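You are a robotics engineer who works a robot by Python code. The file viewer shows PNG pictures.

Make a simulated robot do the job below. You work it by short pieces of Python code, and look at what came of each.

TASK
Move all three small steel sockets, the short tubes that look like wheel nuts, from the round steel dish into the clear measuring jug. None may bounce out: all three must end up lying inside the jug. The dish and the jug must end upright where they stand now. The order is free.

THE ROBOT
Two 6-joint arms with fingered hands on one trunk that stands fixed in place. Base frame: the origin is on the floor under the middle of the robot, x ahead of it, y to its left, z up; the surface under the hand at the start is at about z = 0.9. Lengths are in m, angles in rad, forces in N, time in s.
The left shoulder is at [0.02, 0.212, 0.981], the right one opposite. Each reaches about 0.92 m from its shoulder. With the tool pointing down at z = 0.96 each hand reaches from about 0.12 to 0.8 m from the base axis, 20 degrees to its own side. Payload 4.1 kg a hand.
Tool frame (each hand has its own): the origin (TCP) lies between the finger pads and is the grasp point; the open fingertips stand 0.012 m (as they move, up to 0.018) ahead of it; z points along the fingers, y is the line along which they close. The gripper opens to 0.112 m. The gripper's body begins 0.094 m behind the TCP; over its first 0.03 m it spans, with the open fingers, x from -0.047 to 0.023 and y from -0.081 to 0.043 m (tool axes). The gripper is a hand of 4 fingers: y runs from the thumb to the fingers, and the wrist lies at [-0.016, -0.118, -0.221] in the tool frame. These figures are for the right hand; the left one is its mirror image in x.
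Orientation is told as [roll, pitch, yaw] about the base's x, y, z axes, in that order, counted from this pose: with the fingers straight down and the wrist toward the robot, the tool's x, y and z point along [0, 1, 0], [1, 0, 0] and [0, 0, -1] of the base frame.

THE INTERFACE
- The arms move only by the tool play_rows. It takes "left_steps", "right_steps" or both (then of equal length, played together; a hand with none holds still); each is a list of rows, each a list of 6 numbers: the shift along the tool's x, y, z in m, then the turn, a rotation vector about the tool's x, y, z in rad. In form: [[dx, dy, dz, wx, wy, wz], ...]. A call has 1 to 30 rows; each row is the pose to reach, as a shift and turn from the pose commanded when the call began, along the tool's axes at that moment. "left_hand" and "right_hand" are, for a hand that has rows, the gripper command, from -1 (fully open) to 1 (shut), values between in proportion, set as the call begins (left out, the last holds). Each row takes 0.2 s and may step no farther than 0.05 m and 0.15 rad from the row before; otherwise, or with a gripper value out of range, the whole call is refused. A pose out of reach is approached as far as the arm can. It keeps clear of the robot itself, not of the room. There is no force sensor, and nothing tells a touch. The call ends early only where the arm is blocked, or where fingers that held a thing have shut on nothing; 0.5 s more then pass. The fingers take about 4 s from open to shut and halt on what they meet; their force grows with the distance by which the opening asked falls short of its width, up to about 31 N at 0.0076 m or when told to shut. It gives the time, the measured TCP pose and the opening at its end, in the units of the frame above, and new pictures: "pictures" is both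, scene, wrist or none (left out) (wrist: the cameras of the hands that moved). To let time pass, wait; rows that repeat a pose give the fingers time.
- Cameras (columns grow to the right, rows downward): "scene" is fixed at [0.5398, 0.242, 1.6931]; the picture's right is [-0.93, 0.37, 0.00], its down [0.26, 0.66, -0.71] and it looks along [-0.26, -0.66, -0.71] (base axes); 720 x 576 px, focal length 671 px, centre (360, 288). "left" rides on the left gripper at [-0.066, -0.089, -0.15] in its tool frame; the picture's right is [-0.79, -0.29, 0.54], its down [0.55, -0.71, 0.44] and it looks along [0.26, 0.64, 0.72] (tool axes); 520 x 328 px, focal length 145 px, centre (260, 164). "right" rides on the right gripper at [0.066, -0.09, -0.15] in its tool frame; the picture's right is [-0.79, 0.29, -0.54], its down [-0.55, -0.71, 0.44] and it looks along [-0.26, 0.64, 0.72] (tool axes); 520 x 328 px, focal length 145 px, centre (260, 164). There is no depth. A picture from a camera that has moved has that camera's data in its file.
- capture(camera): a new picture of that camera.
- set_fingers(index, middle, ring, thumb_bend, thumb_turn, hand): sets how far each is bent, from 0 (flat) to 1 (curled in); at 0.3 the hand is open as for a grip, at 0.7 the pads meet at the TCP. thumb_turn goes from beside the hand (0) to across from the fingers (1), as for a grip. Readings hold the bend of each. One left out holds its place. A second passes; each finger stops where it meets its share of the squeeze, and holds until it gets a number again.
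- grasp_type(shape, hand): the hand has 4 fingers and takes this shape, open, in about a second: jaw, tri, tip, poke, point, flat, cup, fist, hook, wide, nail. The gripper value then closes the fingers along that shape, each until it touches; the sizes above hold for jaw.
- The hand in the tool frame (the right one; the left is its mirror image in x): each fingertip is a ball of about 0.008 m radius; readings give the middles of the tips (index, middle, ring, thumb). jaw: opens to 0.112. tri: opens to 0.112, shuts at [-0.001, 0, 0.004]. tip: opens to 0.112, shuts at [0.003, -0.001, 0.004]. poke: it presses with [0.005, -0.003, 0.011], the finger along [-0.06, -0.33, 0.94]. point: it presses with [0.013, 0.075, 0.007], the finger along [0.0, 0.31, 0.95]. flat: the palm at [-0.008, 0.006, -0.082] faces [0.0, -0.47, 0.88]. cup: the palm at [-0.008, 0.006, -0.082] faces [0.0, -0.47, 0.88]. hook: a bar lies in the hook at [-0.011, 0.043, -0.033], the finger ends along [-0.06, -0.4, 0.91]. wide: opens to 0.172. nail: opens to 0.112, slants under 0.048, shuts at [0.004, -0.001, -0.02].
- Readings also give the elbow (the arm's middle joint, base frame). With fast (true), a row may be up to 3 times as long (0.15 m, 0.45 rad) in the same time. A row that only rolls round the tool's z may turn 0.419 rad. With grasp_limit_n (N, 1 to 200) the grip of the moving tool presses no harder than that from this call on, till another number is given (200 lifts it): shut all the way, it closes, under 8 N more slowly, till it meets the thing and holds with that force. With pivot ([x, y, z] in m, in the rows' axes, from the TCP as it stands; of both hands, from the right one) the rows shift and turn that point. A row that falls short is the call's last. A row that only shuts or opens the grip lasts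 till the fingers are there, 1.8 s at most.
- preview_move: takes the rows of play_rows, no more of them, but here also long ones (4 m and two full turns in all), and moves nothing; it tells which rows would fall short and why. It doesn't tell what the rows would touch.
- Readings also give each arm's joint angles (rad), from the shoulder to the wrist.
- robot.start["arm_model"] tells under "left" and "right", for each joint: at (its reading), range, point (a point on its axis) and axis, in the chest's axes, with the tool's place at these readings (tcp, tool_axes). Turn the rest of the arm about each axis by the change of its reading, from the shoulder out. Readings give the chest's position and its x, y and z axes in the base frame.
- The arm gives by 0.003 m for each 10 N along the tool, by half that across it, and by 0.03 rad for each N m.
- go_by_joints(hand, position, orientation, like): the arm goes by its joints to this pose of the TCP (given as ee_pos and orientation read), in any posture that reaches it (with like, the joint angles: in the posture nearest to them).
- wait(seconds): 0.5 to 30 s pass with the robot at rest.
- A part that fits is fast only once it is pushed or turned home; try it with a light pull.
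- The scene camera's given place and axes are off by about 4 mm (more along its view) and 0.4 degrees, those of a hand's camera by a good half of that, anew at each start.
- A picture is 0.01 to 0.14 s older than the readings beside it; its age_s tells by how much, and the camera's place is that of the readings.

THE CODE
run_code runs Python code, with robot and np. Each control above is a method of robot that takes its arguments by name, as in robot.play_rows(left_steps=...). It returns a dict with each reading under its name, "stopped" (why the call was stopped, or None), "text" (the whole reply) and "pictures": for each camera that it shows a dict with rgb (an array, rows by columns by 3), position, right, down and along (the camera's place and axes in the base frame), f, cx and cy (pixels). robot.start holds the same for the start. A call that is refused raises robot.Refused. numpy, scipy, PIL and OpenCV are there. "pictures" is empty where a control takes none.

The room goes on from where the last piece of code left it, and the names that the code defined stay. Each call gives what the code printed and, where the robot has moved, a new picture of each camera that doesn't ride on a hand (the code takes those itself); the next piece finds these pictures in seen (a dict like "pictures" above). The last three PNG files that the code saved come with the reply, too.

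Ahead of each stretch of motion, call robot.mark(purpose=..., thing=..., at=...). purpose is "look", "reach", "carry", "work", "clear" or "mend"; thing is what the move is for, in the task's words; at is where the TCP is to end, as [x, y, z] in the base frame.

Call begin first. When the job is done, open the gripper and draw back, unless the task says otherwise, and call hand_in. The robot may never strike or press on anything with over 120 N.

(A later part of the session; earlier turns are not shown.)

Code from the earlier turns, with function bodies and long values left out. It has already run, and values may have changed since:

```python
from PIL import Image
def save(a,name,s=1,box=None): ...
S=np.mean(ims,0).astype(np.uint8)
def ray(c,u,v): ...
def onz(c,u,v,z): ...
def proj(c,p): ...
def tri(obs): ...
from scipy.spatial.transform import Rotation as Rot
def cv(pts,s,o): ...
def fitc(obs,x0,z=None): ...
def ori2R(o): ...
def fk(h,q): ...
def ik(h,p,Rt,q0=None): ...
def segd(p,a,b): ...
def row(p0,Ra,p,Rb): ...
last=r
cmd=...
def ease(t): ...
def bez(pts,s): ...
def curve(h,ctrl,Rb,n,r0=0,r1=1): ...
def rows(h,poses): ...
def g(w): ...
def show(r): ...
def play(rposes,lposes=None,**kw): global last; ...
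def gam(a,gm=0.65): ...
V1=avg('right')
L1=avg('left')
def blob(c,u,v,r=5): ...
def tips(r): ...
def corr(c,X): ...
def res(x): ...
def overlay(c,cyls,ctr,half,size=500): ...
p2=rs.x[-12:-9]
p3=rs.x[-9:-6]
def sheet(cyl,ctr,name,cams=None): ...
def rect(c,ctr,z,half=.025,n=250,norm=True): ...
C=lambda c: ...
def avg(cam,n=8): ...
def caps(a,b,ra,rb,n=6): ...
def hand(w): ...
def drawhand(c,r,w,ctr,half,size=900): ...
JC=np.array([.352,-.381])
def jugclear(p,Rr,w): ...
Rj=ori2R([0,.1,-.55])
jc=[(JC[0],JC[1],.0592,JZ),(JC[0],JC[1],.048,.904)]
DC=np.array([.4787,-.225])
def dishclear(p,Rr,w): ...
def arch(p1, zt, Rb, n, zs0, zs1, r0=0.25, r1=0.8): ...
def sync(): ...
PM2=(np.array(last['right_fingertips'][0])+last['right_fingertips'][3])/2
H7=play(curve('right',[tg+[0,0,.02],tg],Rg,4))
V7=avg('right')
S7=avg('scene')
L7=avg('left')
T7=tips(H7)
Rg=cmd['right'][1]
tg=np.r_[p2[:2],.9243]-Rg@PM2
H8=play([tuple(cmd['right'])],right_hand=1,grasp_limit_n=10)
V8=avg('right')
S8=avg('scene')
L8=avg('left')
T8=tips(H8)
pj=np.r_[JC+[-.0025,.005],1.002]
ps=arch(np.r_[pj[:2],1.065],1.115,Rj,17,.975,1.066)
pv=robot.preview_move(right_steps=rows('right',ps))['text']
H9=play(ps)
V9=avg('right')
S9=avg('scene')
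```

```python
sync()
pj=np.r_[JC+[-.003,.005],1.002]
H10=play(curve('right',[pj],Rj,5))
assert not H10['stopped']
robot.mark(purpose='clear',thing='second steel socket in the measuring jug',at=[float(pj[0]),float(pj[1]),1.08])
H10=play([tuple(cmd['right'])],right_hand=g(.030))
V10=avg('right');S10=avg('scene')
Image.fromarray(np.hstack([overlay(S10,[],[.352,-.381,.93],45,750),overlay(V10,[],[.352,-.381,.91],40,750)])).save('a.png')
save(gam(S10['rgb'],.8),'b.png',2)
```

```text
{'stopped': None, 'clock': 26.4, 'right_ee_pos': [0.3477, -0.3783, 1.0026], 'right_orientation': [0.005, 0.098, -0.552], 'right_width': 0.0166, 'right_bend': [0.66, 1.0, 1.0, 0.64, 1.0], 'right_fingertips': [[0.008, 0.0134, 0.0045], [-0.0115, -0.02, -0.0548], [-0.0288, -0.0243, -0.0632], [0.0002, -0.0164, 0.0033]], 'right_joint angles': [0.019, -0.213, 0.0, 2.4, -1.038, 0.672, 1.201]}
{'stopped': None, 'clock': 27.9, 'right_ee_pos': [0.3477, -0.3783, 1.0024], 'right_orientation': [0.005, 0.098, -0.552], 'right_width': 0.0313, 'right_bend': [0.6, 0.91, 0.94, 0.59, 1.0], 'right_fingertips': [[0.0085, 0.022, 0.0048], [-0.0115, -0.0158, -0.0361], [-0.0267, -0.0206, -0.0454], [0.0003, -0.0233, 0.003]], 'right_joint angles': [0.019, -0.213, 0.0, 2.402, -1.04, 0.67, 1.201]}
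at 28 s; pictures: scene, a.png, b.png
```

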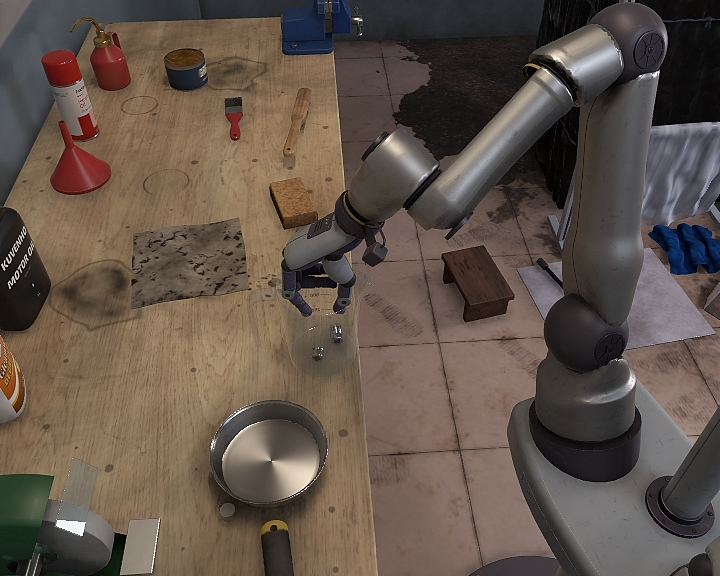

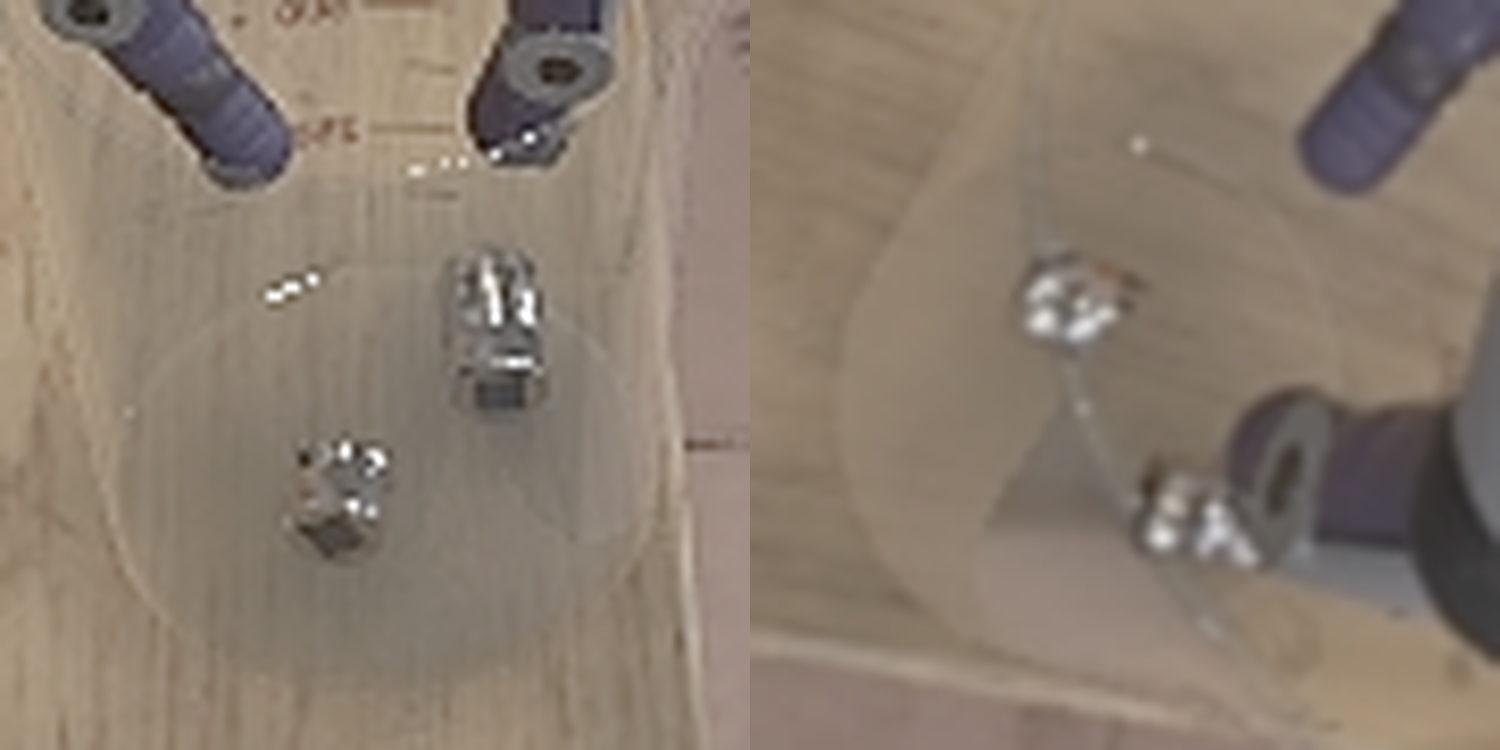

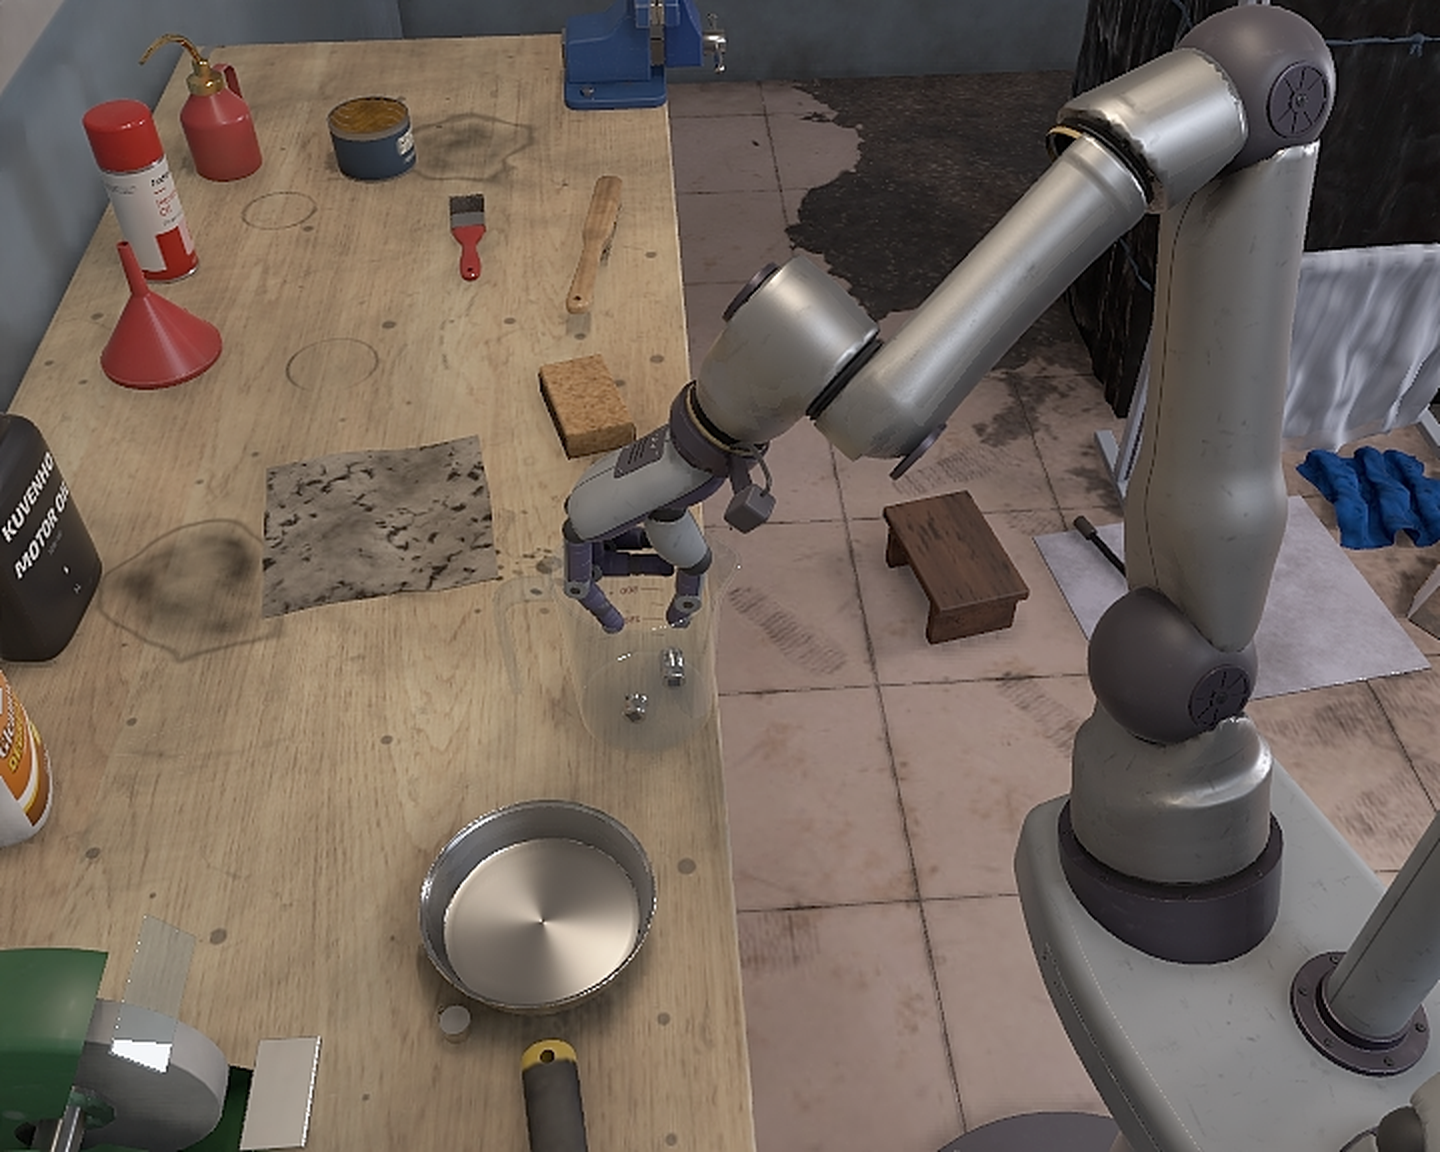

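```python
save(gam(S10['rgb'],.8),'a.png',6,(0,440,180,576))
save(gam(V1['rgb'],.8),'b.png',6,(170,0,340,130))
save(gam(L1['rgb'],.8),'c.png',12,(285,25,370,105))
best=[]
for yw in (-1.3,-1.2,-1.1,-1.0,-.9):
  o=[]
  for t in (0,.1,.15,.2,.25,.3,.4):
    Rg=ori2R([0,0,yw])@Rot.from_rotvec([0,-t,0]).as_matrix();tg=np.r_[p3[:2],.910]-Rg@PM2
    o.append(round(dishclear(tg,Rg,.031),4))
  print(yw,np.array(o),tg+Rg@[.066,-.09,-.15])
```

```text
-1.3 [-0.0007  0.0003  0.0002  0.0001  0.0003  0.0008  0.0025] [ 0.6371 -0.0607  1.0273]
-1.2 [-0.0004 -0.0007 -0.0005  0.0001  0.0009  0.0019  0.0043] [ 0.625  -0.0524  1.0273]
-1.1 [-0.0018 -0.001  -0.0001  0.0007  0.0018  0.003   0.0057] [ 0.6122 -0.0453  1.0273]
-1.0 [-0.0024 -0.0005  0.0004  0.0013  0.0024  0.0037  0.0066] [ 0.5987 -0.0396  1.0273]
-0.9 [-0.002  -0.0002  0.0007  0.0016  0.0027  0.004   0.0069] [ 0.5846 -0.0353  1.0273]
at 28 s; pictures: a.png, b.png, c.png
```

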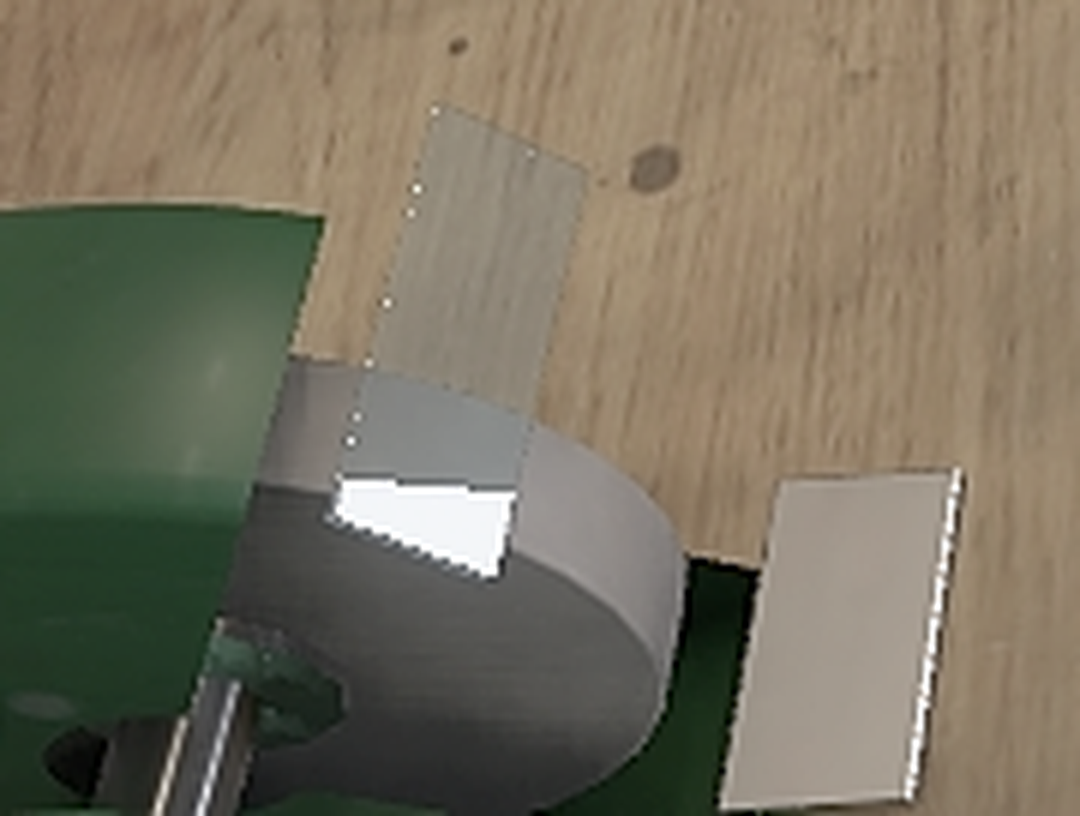

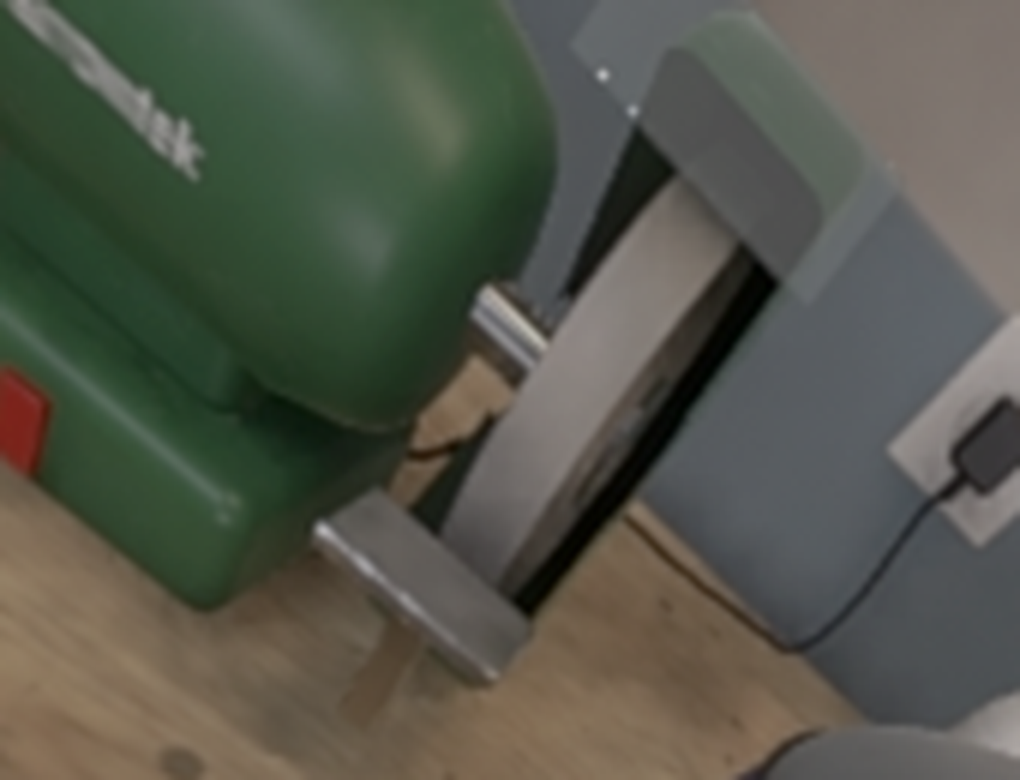

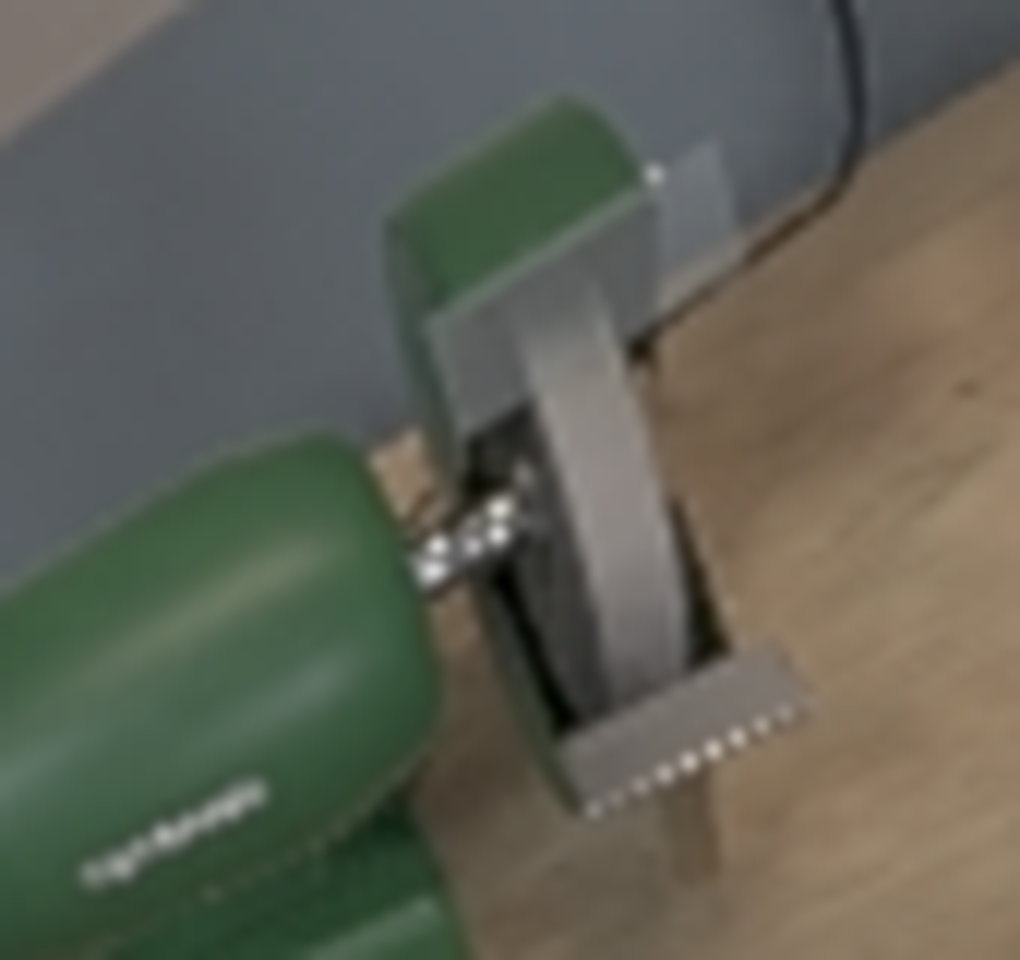

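```python
G={}
for nm,a,b,c in [('r1',(962,468),(492,680),(805,700)),('r2',(912,800),(320,530),(588,813)),('r3',(780,480),(530,625),(770,645)),('r4',(720,810),(378,490),(555,742)),
                 ('h1',(588,175),(810,303),(745,245)),('h2',(497,580),(570,45),(465,435)),('h3',(437,103),(895,180),(715,140))]:
    p,e=tri([(C(S10),a[0]/6,440+a[1]/6),(C(V1),170+b[0]/6,b[1]/6),(C(L1),285+c[0]/12,25+c[1]/12)]);G[nm]=p;print(nm,p,e)
def patch(o,a,b): return np.array([o+(a-o)*s+(b-o)*t for s in np.linspace(0,1,12) for t in np.linspace(0,1,8)])
GP=np.vstack([patch(G['r1'],G['r2'],G['r3']),patch(G['h1'],G['h2'],G['h3'])])
def grclear(p,Rr):
    Hs=hand(.03);W=p+Hs[:,:3]@Rr.T
    return (np.linalg.norm(W[:,None]-GP[None],axis=2)-Hs[:,3:4]).min()
for yw in (-1.05,-.95,-.85,-.75,-.65):
  o=[]
  for t in (.2,.25,.3,.35):
    Rg=ori2R([0,0,yw])@Rot.from_rotvec([0,-t,0]).as_matrix();tg=np.r_[p3[:2],.910]-Rg@PM2
    o.append((round(dishclear(tg,Rg,.031),4),round(dishclear(tg,Rg,.017),4),round(grclear(tg,Rg),3)))
  print(yw,np.array(o).ravel())
```

```text
r1 [ 0.6176 -0.1491  1.0012] [array([-0.25,  0.1 ]), array([ 0.14, -0.59]), array([0.27, 0.2 ])]
r2 [ 0.6362 -0.0941  0.9997] [array([-0.5 , -0.69]), array([-0.51, -0.17]), array([0.06, 0.05])]
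r3 [ 0.6478 -0.1585  1.0015] [array([0.45, 0.12]), array([0.19, 0.5 ]), array([-0.3 , -0.14])]
r4 [ 0.6668 -0.1041  1.0018] [array([-0.82, -1.23]), array([-0.24, -0.67]), array([0.09, 0.44])]
h1 [ 0.6544 -0.1671  1.1035] [array([-0.91, -2.29]), array([ 0.44, -1.1 ]), array([-0.28,  1.27])]
h2 [ 0.6745 -0.1014  1.1018] [array([ 0.09, -1.18]), array([0.14, 0.19]), array([-0.34,  0.33])]
h3 [ 0.6701 -0.1719  1.1251] [array([ 0.43, -0.7 ]), array([0.5 , 0.62]), array([-0.61,  0.38])]
-1.05 [0.0011 0.0011 0.033  0.0021 0.0021 0.028  0.0033 0.0033 0.023  0.0047
 0.0047 0.019 ]
-0.95 [0.0015 0.0015 0.032  0.0026 0.0026 0.027  0.0039 0.0039 0.023  0.0053
 0.0053 0.018 ]
-0.85 [0.0017 0.0017 0.031  0.0028 0.0028 0.027  0.004  0.004  0.022  0.0053
 0.0053 0.018 ]
-0.75 [0.0016 0.0008 0.028  0.0026 0.0024 0.024  0.0037 0.0037 0.02   0.0049
 0.0049 0.016 ]
-0.65 [-0.0019 -0.0023  0.026  -0.0004 -0.0008  0.022   0.0012  0.0008  0.018
  0.0028  0.0024  0.015 ]
at 28 s; pictures: none, as the robot has not moved
```

```python
sync()
PM2=(np.array(last['right_fingertips'][0])+last['right_fingertips'][3])/2
Rg=ori2R([0,-.09,-.95])@Rot.from_rotvec([0,-.28,0]).as_matrix();tg=np.r_[p3[:2],.9108]-Rg@PM2
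tt=np.array([tg+Rg@np.array(t) for t in last['right_fingertips']]);print(tt,dishclear(tg,Rg,.031),grclear(tg,Rg))
assert abs(tt[0,2]-tt[3,2])<.0015 and dishclear(tg,Rg,.031)>.002
ps=arch(tg+[0,0,.035],1.10,Rg,19,1.045,.975)
for p,Rr in ps: print(p,round(jugclear(p,Rr,.03),3),round(dishclear(p,Rr,.03),3),round(grclear(p,Rr),3))
assert min(grclear(*q) for q in ps)>.015
pv=robot.preview_move(right_steps=rows('right',ps+[(tg,Rg)]))['text'];print(pv)
assert 'every row is in reach' in pv
robot.mark(purpose='reach',thing='third steel socket, beside the dish',at=[float(x) for x in tg])
H11=play(ps)
V11=avg('right');S11=avg('scene');L11=avg('left')
T11=tips(H11);print(T11,(T11[0]+T11[3])/2,p3,cmd['right'][0])
sheet([(p3[0],p3[1],.0095,p3[2]),(DC[0],DC[1],.075,.942)]+[(t[0],t[1],.008,t[2]) for t in T11[[0,3]]],p3,'a.png',[(S11,45),(V11,35),(L11,25),(V11,18)])
```

```text
[[ 0.5644 -0.1938  0.9108]
 [ 0.5338 -0.1645  0.9521]
 [ 0.5205 -0.1667  0.9648]
 [ 0.532  -0.1611  0.9108]] 0.004201429733518941 0.02637075826433177
[ 0.3477 -0.3783  1.0126] 0.005 0.125 0.326
[ 0.3477 -0.3783  1.027 ] 0.009 0.132 0.328
[ 0.3477 -0.3783  1.045 ] 0.016 0.143 0.332
[ 0.3532 -0.3728  1.0642] 0.025 0.151 0.328
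[ 0.3669 -0.359   1.0779] 0.021 0.149 0.31
[ 0.3843 -0.3416  1.0864] 0.025 0.144 0.286
[ 0.4036 -0.3222  1.0914] 0.039 0.14 0.26
[ 0.4241 -0.3016  1.0935] 0.058 0.137 0.232
[ 0.4451 -0.2805  1.0927] 0.082 0.136 0.203
[ 0.4662 -0.2594  1.0889] 0.108 0.135 0.173
[ 0.4866 -0.2389  1.0816] 0.127 0.13 0.144
[ 0.5055 -0.2199  1.0704] 0.145 0.117 0.115
[ 0.5217 -0.2036  1.0548] 0.161 0.099 0.089
[ 0.5339 -0.1914  1.0353] 0.173 0.079 0.07
[ 0.5414 -0.1838  1.014 ] 0.181 0.058 0.06
[ 0.5449 -0.1803  0.9933] 0.185 0.037 0.056
[ 0.5458 -0.1795  0.9754] 0.187 0.02 0.047
[ 0.5458 -0.1795  0.961 ] 0.188 0.007 0.04
[ 0.5458 -0.1795  0.9508] 0.189 0.0 0.035
every row is in reach
right fingertips at the last pose, as now bent (base frame): [[0.565, -0.194, 0.909], [0.535, -0.164, 0.949], [0.521, -0.166, 0.963], [0.533, -0.162, 0.908]]
{'stopped': None, 'clock': 32.1, 'right_ee_pos': [0.5467, -0.1795, 0.9471], 'right_orientation': [-0.289, -0.091, -0.949], 'right_width': 0.0315, 'right_bend': [0.6, 0.91, 0.94, 0.58, 1.0], 'right_fingertips': [[0.0085, 0.022, 0.0048], [-0.0118, -0.0163, -0.0351], [-0.0266, -0.0218, -0.0452], [0.0003, -0.0233, 0.003]], 'right_joint angles': [-0.482, 0.735, 0.0, 1.681, -1.091, 1.395, 1.908]}
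[[ 0.5653 -0.1939  0.9421]
 [ 0.5342 -0.1643  0.9825]
 [ 0.5211 -0.1654  0.9958]
 [ 0.5329 -0.1612  0.942 ]] [ 0.5491 -0.1775  0.9421] [ 0.5482 -0.1775  0.9159] [ 0.5458 -0.1795  0.9508]
at 32 s; pictures: scene, a.png
```

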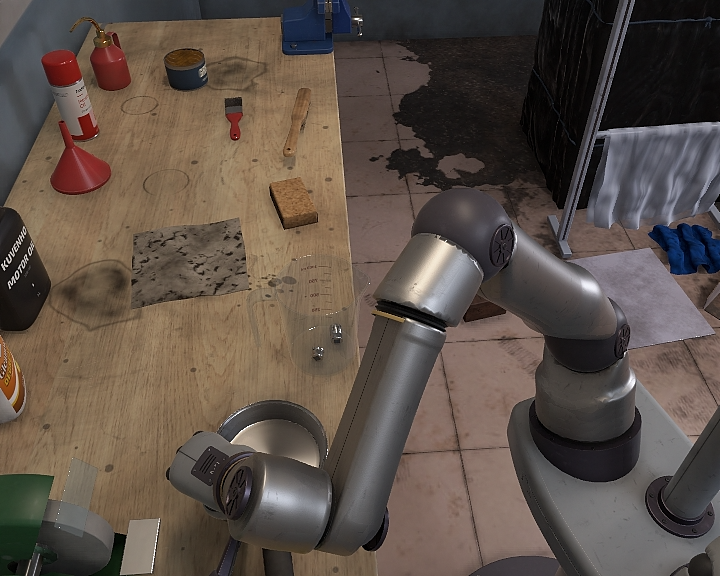

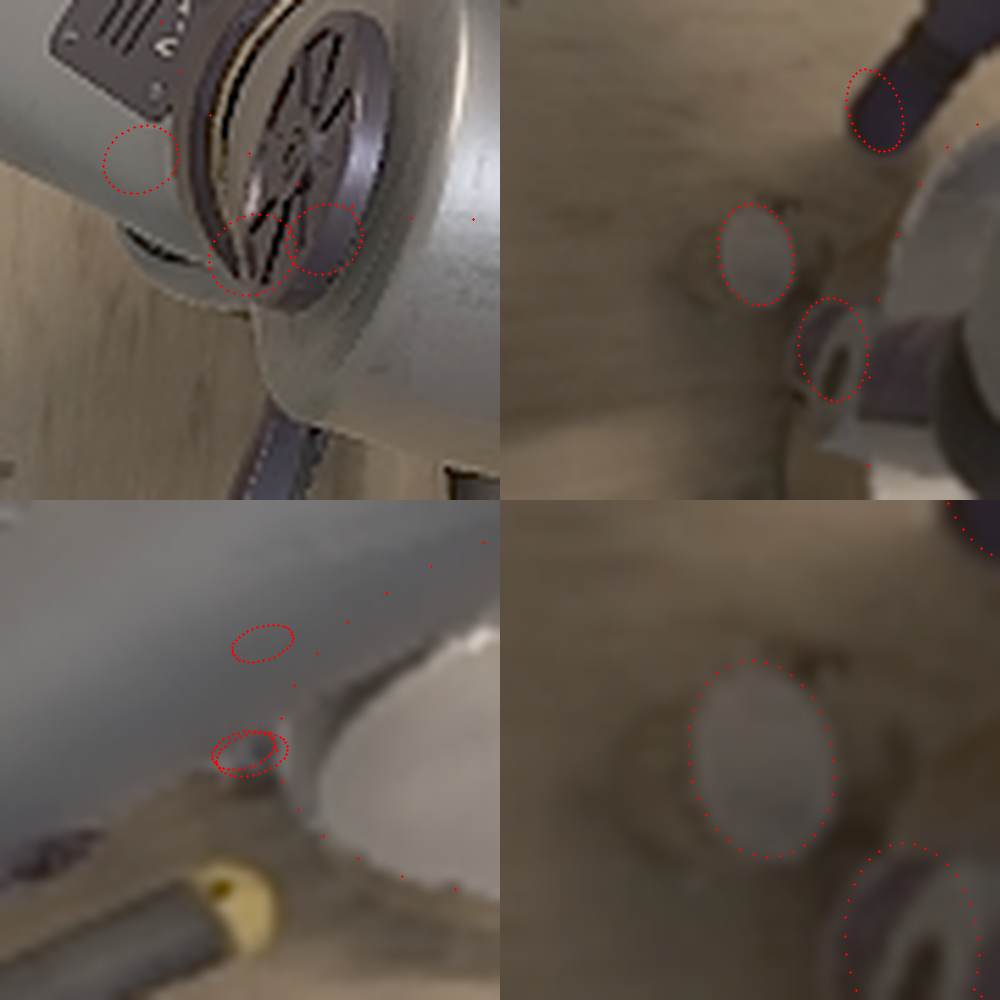

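```python
rr=robot.capture(camera='right');print(rr.get('right_ee_pos'),rr.get('right_orientation'))
out=np.r_[(p3[:2]-DC)/np.linalg.norm(p3[:2]-DC),0]
ps=curve('right',[tg+[0,0,.025]+out*.004,tg+[0,0,.0005]],Rg,5)
for p,Rr in ps: print(p,round(dishclear(p,Rr,.03),4))
H12=play(ps)
V12=avg('right');S12=avg('scene');L12=avg('left')
rr=robot.capture(camera='right');print(rr.get('right_ee_pos'),rr.get('right_orientation'))
T12=tips(H12);print(T12,(T12[0]+T12[3])/2,p3,cmd['right'][0])
sheet([(p3[0],p3[1],.0095,p3[2]),(DC[0],DC[1],.075,.942)]+[(t[0],t[1],.008,t[2]) for t in T12[[0,3]]],p3,'a.png',[(S12,90),(V12,45),(L12,25),(V12,22)])
```

```text
None None
[ 0.5468 -0.1787  0.9462] 0.0012
[ 0.5474 -0.1783  0.9382] 0.0045
[ 0.5471 -0.1786  0.929 ] 0.0076
[ 0.5464 -0.1791  0.921 ] 0.0092
[ 0.5458 -0.1795  0.9163] 0.0046
{'stopped': None, 'clock': 33.6, 'right_ee_pos': [0.5467, -0.1797, 0.9164], 'right_orientation': [-0.284, -0.089, -0.948], 'right_width': 0.0315, 'right_bend': [0.6, 0.91, 0.94, 0.58, 1.0], 'right_fingertips': [[0.0085, 0.022, 0.0048], [-0.0118, -0.0163, -0.0351], [-0.0266, -0.0218, -0.0452], [0.0003, -0.0233, 0.003]], 'right_joint angles': [-0.459, 0.766, 0.0, 1.733, -1.122, 1.34, 1.979]}
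None None
[[ 0.5654 -0.194   0.9114]
 [ 0.5341 -0.1647  0.9518]
 [ 0.5209 -0.1659  0.9651]
 [ 0.5329 -0.1614  0.9114]] [ 0.5491 -0.1777  0.9114] [ 0.5482 -0.1775  0.9159] [ 0.5458 -0.1795  0.9163]
at 34 s; pictures: scene, a.png
```

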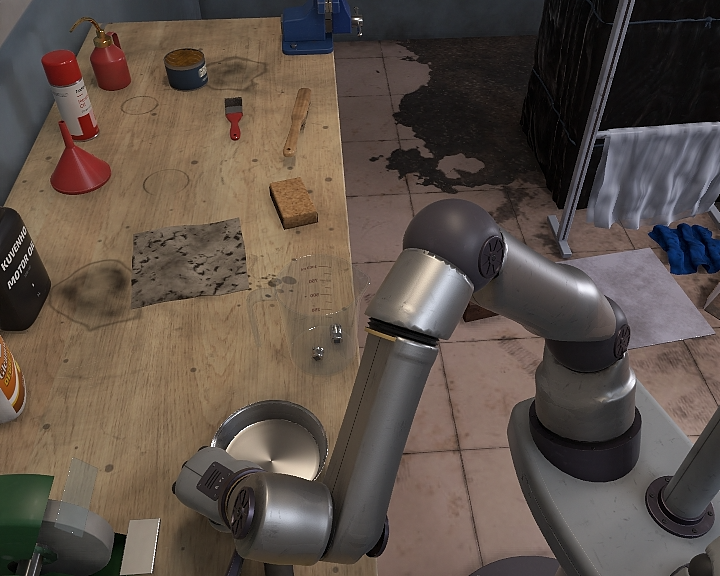

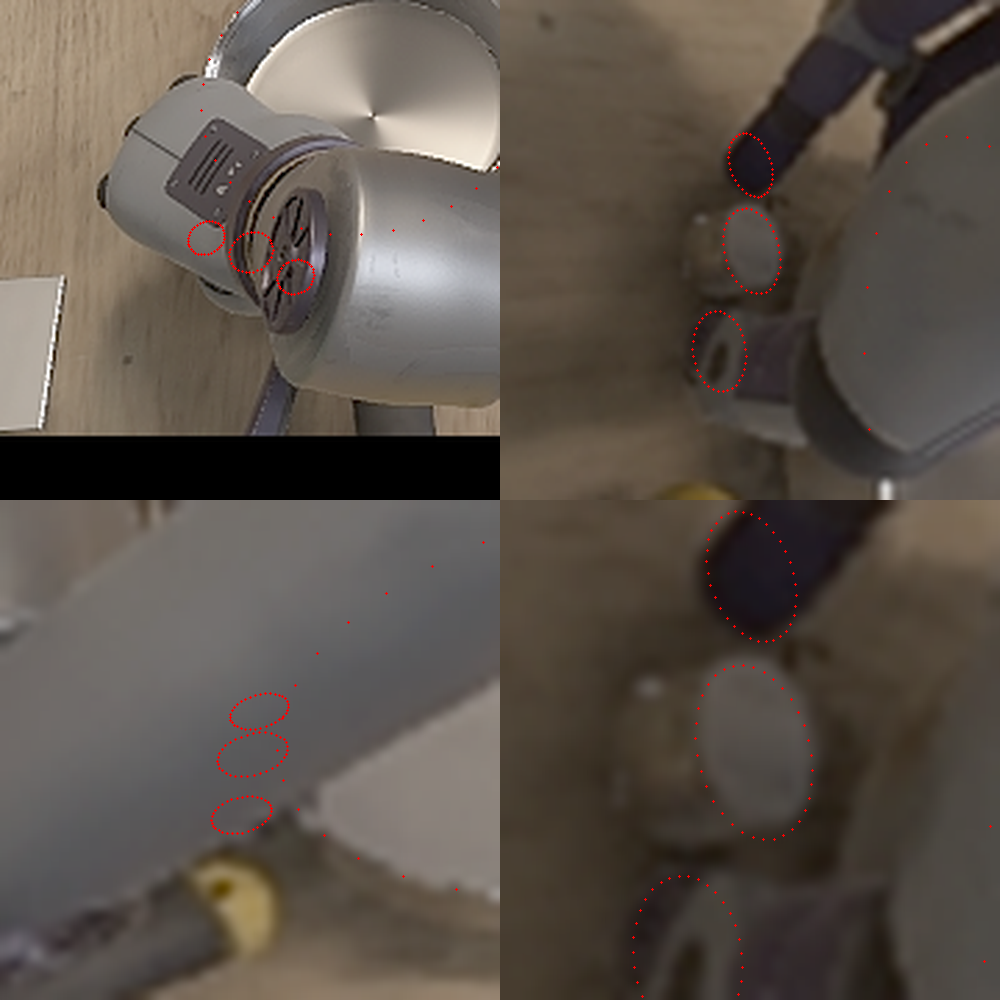

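```python
H13=play([tuple(cmd['right'])],right_hand=1,grasp_limit_n=10)
V13=avg('right')
T13=tips(H13);print(T13,(T13[0]+T13[3])/2,p3)
sheet([(p3[0],p3[1],.0095,p3[2])],p3,'a.png',[(V13,45),(V13,22)])
```

```text
{'stopped': None, 'clock': 34.9, 'right_ee_pos': [0.5461, -0.179, 0.9151], 'right_orientation': [-0.286, -0.089, -0.948], 'right_width': 0.0206, 'right_bend': [0.64, 0.96, 0.99, 0.63, 1.0], 'right_fingertips': [[0.0071, 0.017, 0.004], [-0.0107, -0.0186, -0.0441], [-0.027, -0.0245, -0.0548], [-0.0016, -0.0169, 0.0027]], 'right_joint angles': [-0.457, 0.768, 0.0, 1.733, -1.122, 1.34, 1.979]}
[[ 0.5609 -0.1899  0.9108]
 [ 0.5347 -0.1594  0.9586]
 [ 0.5203 -0.1609  0.9729]
 [ 0.5345 -0.1668  0.9115]] [ 0.5477 -0.1783  0.9111] [ 0.5482 -0.1775  0.9159]
at 35 s; pictures: scene, a.png
```

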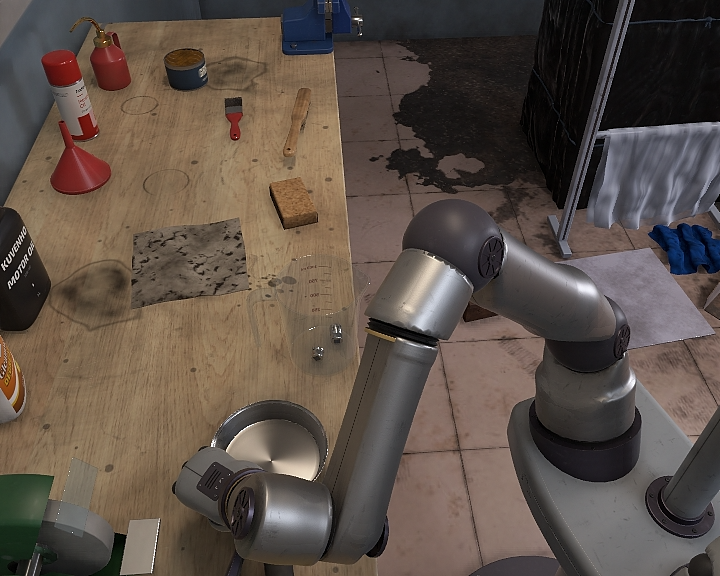

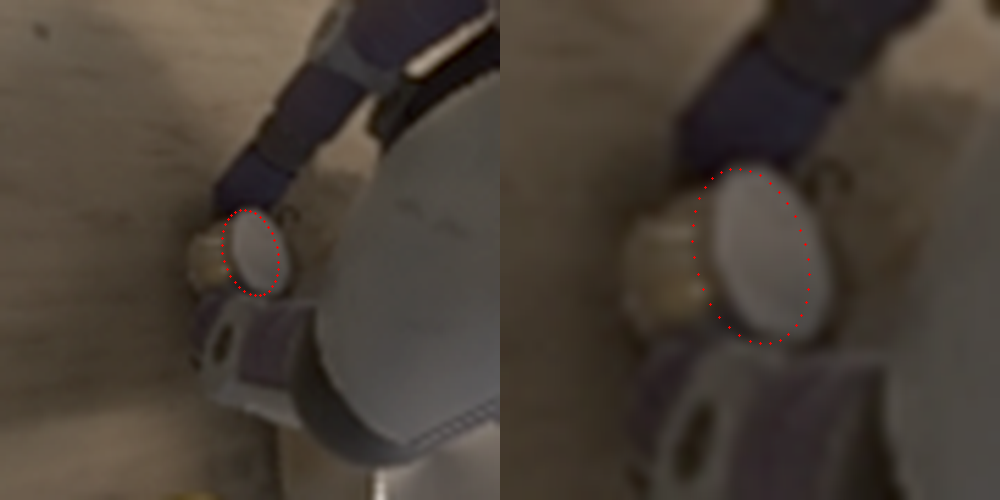

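```python
pj=np.r_[JC+[-.003,.005],1.002]
robot.mark(purpose='carry',thing='third steel socket into the measuring jug',at=[float(x) for x in pj])
p0=cmd['right'][0]
ps=curve('right',[p0+[0,0,.008]+out*.007,p0+[0,0,.025]+out*.009,p0+[0,0,.055]+out*.006],Rg,6)
for p,Rr in ps: print(p,round(dishclear(p,Rr,.02),4),round(grclear(p,Rr),3))
H14=play(ps)
V14=avg('right')
T14=tips(H14);m=(T14[0]+T14[3])/2
sheet([(m[0],m[1],.0095,m[2]+.005)],m,'a.png',[(V14,45),(V14,22)])
```

```text
[ 0.5484 -0.1777  0.9214] 0.0106 0.023
[ 0.5508 -0.176   0.931 ] 0.0097 0.022
[ 0.5518 -0.1754  0.9431] 0.0064 0.026
[ 0.5517 -0.1754  0.9552] 0.0079 0.031
[ 0.5512 -0.1758  0.9653] 0.0141 0.037
[ 0.5507 -0.1761  0.9713] 0.0188 0.04
{'stopped': None, 'clock': 36.5, 'right_ee_pos': [0.5506, -0.1745, 0.9692], 'right_orientation': [-0.286, -0.089, -0.948], 'right_width': 0.02, 'right_bend': [0.65, 0.99, 1.0, 0.63, 1.0], 'right_fingertips': [[0.0077, 0.0147, 0.0039], [-0.011, -0.0196, -0.0501], [-0.0264, -0.0244, -0.0601], [-0.0016, -0.0169, 0.0027]], 'right_joint angles': [-0.497, 0.73, 0.0, 1.616, -1.072, 1.435, 1.85]}
at 37 s; pictures: scene, a.png
```

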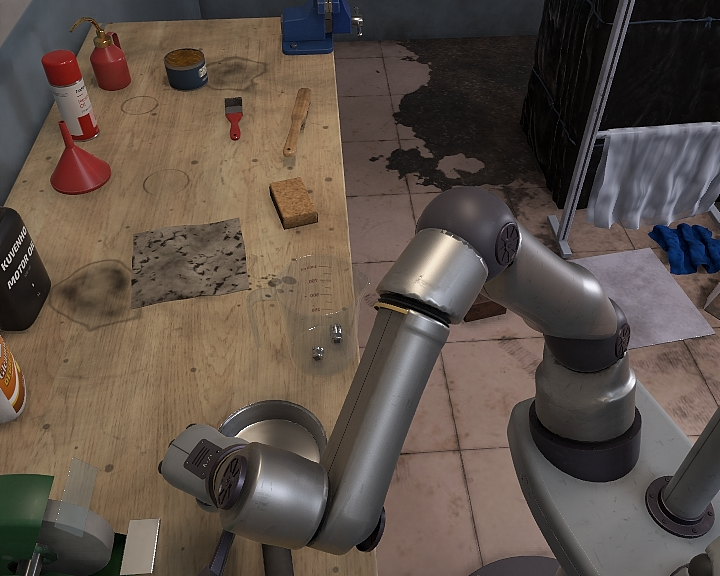

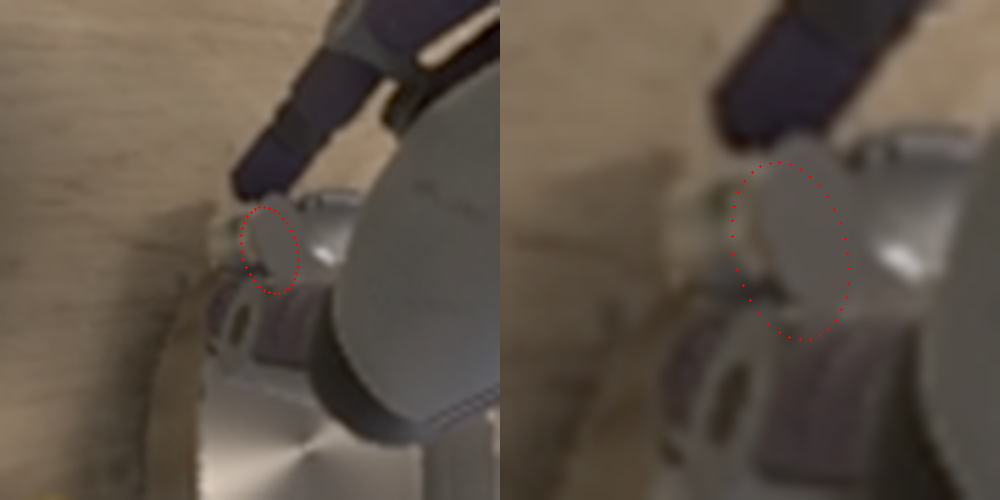

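```python
ps=arch(np.r_[pj[:2],1.006],1.105,Rj,20,.975,1.05,.1,.7)
for p,Rr in ps: print(p,round(jugclear(p,Rr,.02),3),round(dishclear(p,Rr,.02),3),round(grclear(p,Rr),3))
assert min(grclear(*q) for q in ps)>.02 and min(jugclear(*q,.02) for q in ps)>.005
pv=robot.preview_move(right_steps=rows('right',ps))['text'];print(pv)
assert 'every row is in reach' in pv
H15=play(ps)
V15=avg('right');S15=avg('scene')
Image.fromarray(np.hstack([overlay(S15,jc,[.352,-.381,.99],75,750),overlay(V15,jc,[.352,-.381,.97],75,750)])).save('a.png')
```

```text
[ 0.5507 -0.1762  0.9806] 0.192 0.027 0.045
[ 0.5499 -0.1769  0.9935] 0.191 0.039 0.051
[ 0.5476 -0.1792  1.0094] 0.188 0.054 0.054
[ 0.5429 -0.1839  1.0273] 0.183 0.072 0.059
[ 0.5347 -0.192   1.0454] 0.175 0.089 0.071
[ 0.5228 -0.2038  1.062 ] 0.163 0.106 0.091
[ 0.5077 -0.2187  1.0756] 0.149 0.122 0.114
[ 0.4904 -0.2358  1.0858] 0.133 0.135 0.14
[ 0.4717 -0.2544  1.0928] 0.115 0.14 0.167
[ 0.4523 -0.2736  1.0969] 0.091 0.141 0.194
[ 0.4327 -0.2931  1.0984] 0.069 0.141 0.22
[ 0.4133 -0.3122  1.0974] 0.05 0.143 0.247
[ 0.3947 -0.3307  1.094 ] 0.036 0.146 0.271
[ 0.3774 -0.3479  1.0878] 0.026 0.15 0.295
[ 0.3622 -0.363   1.078 ] 0.027 0.153 0.315
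[ 0.3514 -0.3736  1.063 ] 0.028 0.151 0.329
[ 0.349  -0.376   1.0445] 0.019 0.141 0.329
[ 0.349  -0.376   1.0283] 0.012 0.131 0.326
[ 0.349  -0.376   1.0153] 0.008 0.124 0.324
[ 0.349 -0.376  1.006] 0.006 0.12 0.322
every row is in reach
right fingertips at the last pose, as now bent (base frame): [[0.365, -0.377, 0.999], [0.331, -0.377, 1.057], [0.32, -0.389, 1.067], [0.334, -0.367, 1.003]]
{'stopped': None, 'clock': 41.1, 'right_ee_pos': [0.3472, -0.3752, 1.0045], 'right_orientation': [-0.004, 0.101, -0.557], 'right_width': 0.0194, 'right_bend': [0.65, 1.0, 1.0, 0.63, 1.0], 'right_fingertips': [[0.0077, 0.0147, 0.0039], [-0.0113, -0.0203, -0.0508], [-0.0268, -0.0232, -0.0602], [-0.0016, -0.0169, 0.0027]], 'right_joint angles': [-0.003, -0.213, 0.0, 2.396, -1.038, 0.698, 1.216]}
at 41 s; pictures: scene, a.png
```

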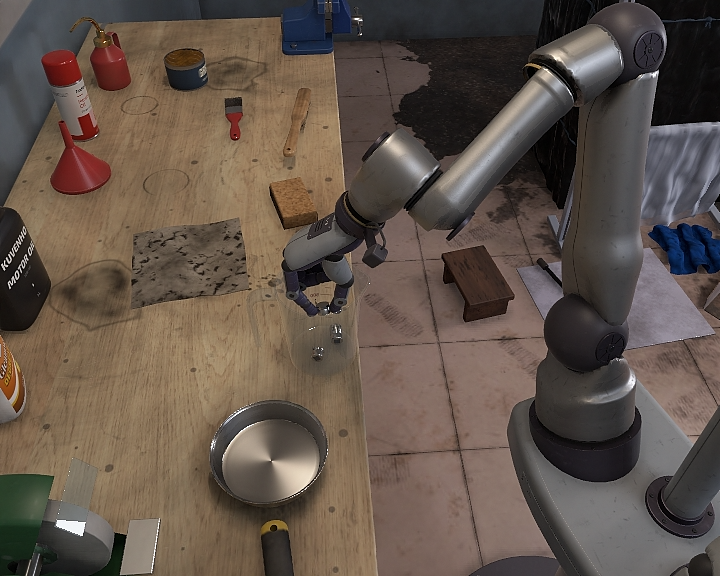

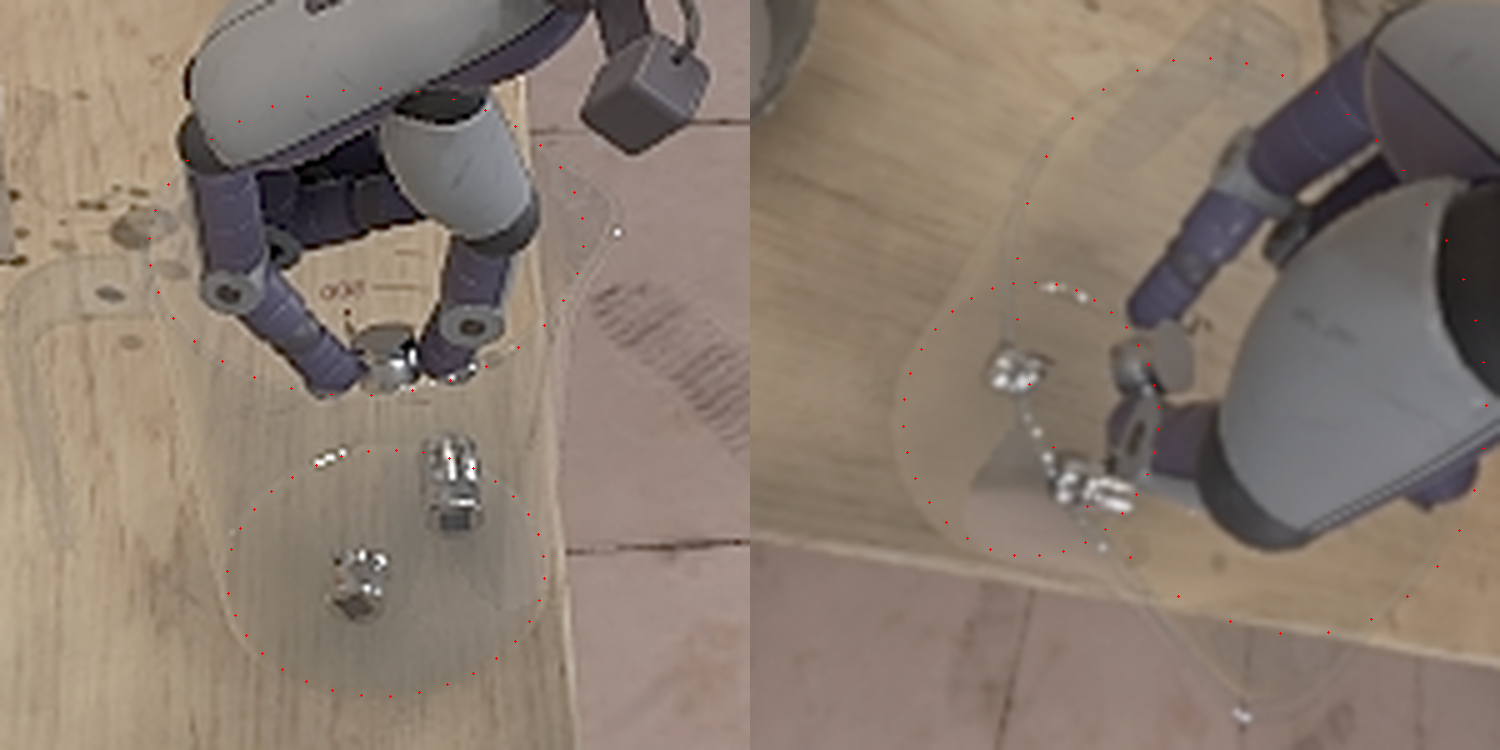

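```python
pe=np.array([.33,-.385,1.21])
robot.mark(purpose='clear',thing='third steel socket in the measuring jug',at=[float(x) for x in pe])
H16=play([tuple(cmd['right'])],right_hand=g(.031))
assert not H16['stopped']
p0=cmd['right'][0]
H17=play(curve('right',[np.r_[p0[:2],1.08]],Rj,5))
assert not H17['stopped']
H18=play(curve('right',[np.r_[p0[:2],1.16],pe],ori2R([0,0,-.5]),9),right_hand=-1)
V18=avg('right');S18=avg('scene')
Image.fromarray(np.hstack([overlay(S18,jc,[.352,-.381,.97],70,750),overlay(V18,jc,[.352,-.381,.93],40,750)])).save('a.png')
d=np.abs(S18['rgb'].astype(float)-S.astype(float)).mean(2)
save(np.clip(d*5,0,255).astype(np.uint8),'b.png',1.5)
```

```text
{'stopped': None, 'clock': 42.6, 'right_ee_pos': [0.3472, -0.3752, 1.0046], 'right_orientation': [-0.004, 0.101, -0.557], 'right_width': 0.0315, 'right_bend': [0.59, 0.91, 0.94, 0.59, 1.0], 'right_fingertips': [[0.0089, 0.0227, 0.0048], [-0.0108, -0.0158, -0.0357], [-0.0267, -0.0209, -0.0457], [-0.0004, -0.0242, 0.0027]], 'right_joint angles': [-0.003, -0.213, 0.0, 2.396, -1.038, 0.7, 1.216]}
{'stopped': None, 'clock': 44.0, 'right_ee_pos': [0.3476, -0.3741, 1.077], 'right_orientation': [-0.001, 0.098, -0.558], 'right_width': 0.0317, 'right_bend': [0.59, 0.91, 0.94, 0.58, 1.0], 'right_fingertips': [[0.0089, 0.0227, 0.0048], [-0.0108, -0.0159, -0.0348], [-0.0271, -0.0208, -0.0453], [-0.0004, -0.0242, 0.0027]], 'right_joint angles': [-0.154, -0.251, 0.0, 2.171, -0.845, 0.962, 1.033]}
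{'stopped': None, 'clock': 46.1, 'right_ee_pos': [0.329, -0.384, 1.2104], 'right_orientation': [-0.003, 0.004, -0.505], 'right_width': 0.1119, 'right_bend': [0.3, 0.91, 0.94, 0.3, 0.97], 'right_fingertips': [[0.0119, 0.063, 0.004], [-0.0108, -0.0159, -0.0348], [-0.0271, -0.0208, -0.0453], [0.0, -0.0644, 0.0014]], 'right_joint angles': [-0.38, -0.304, 0.0, 1.803, -0.808, 1.333, 0.85]}
at 46 s; pictures: scene, a.png, b.png
```

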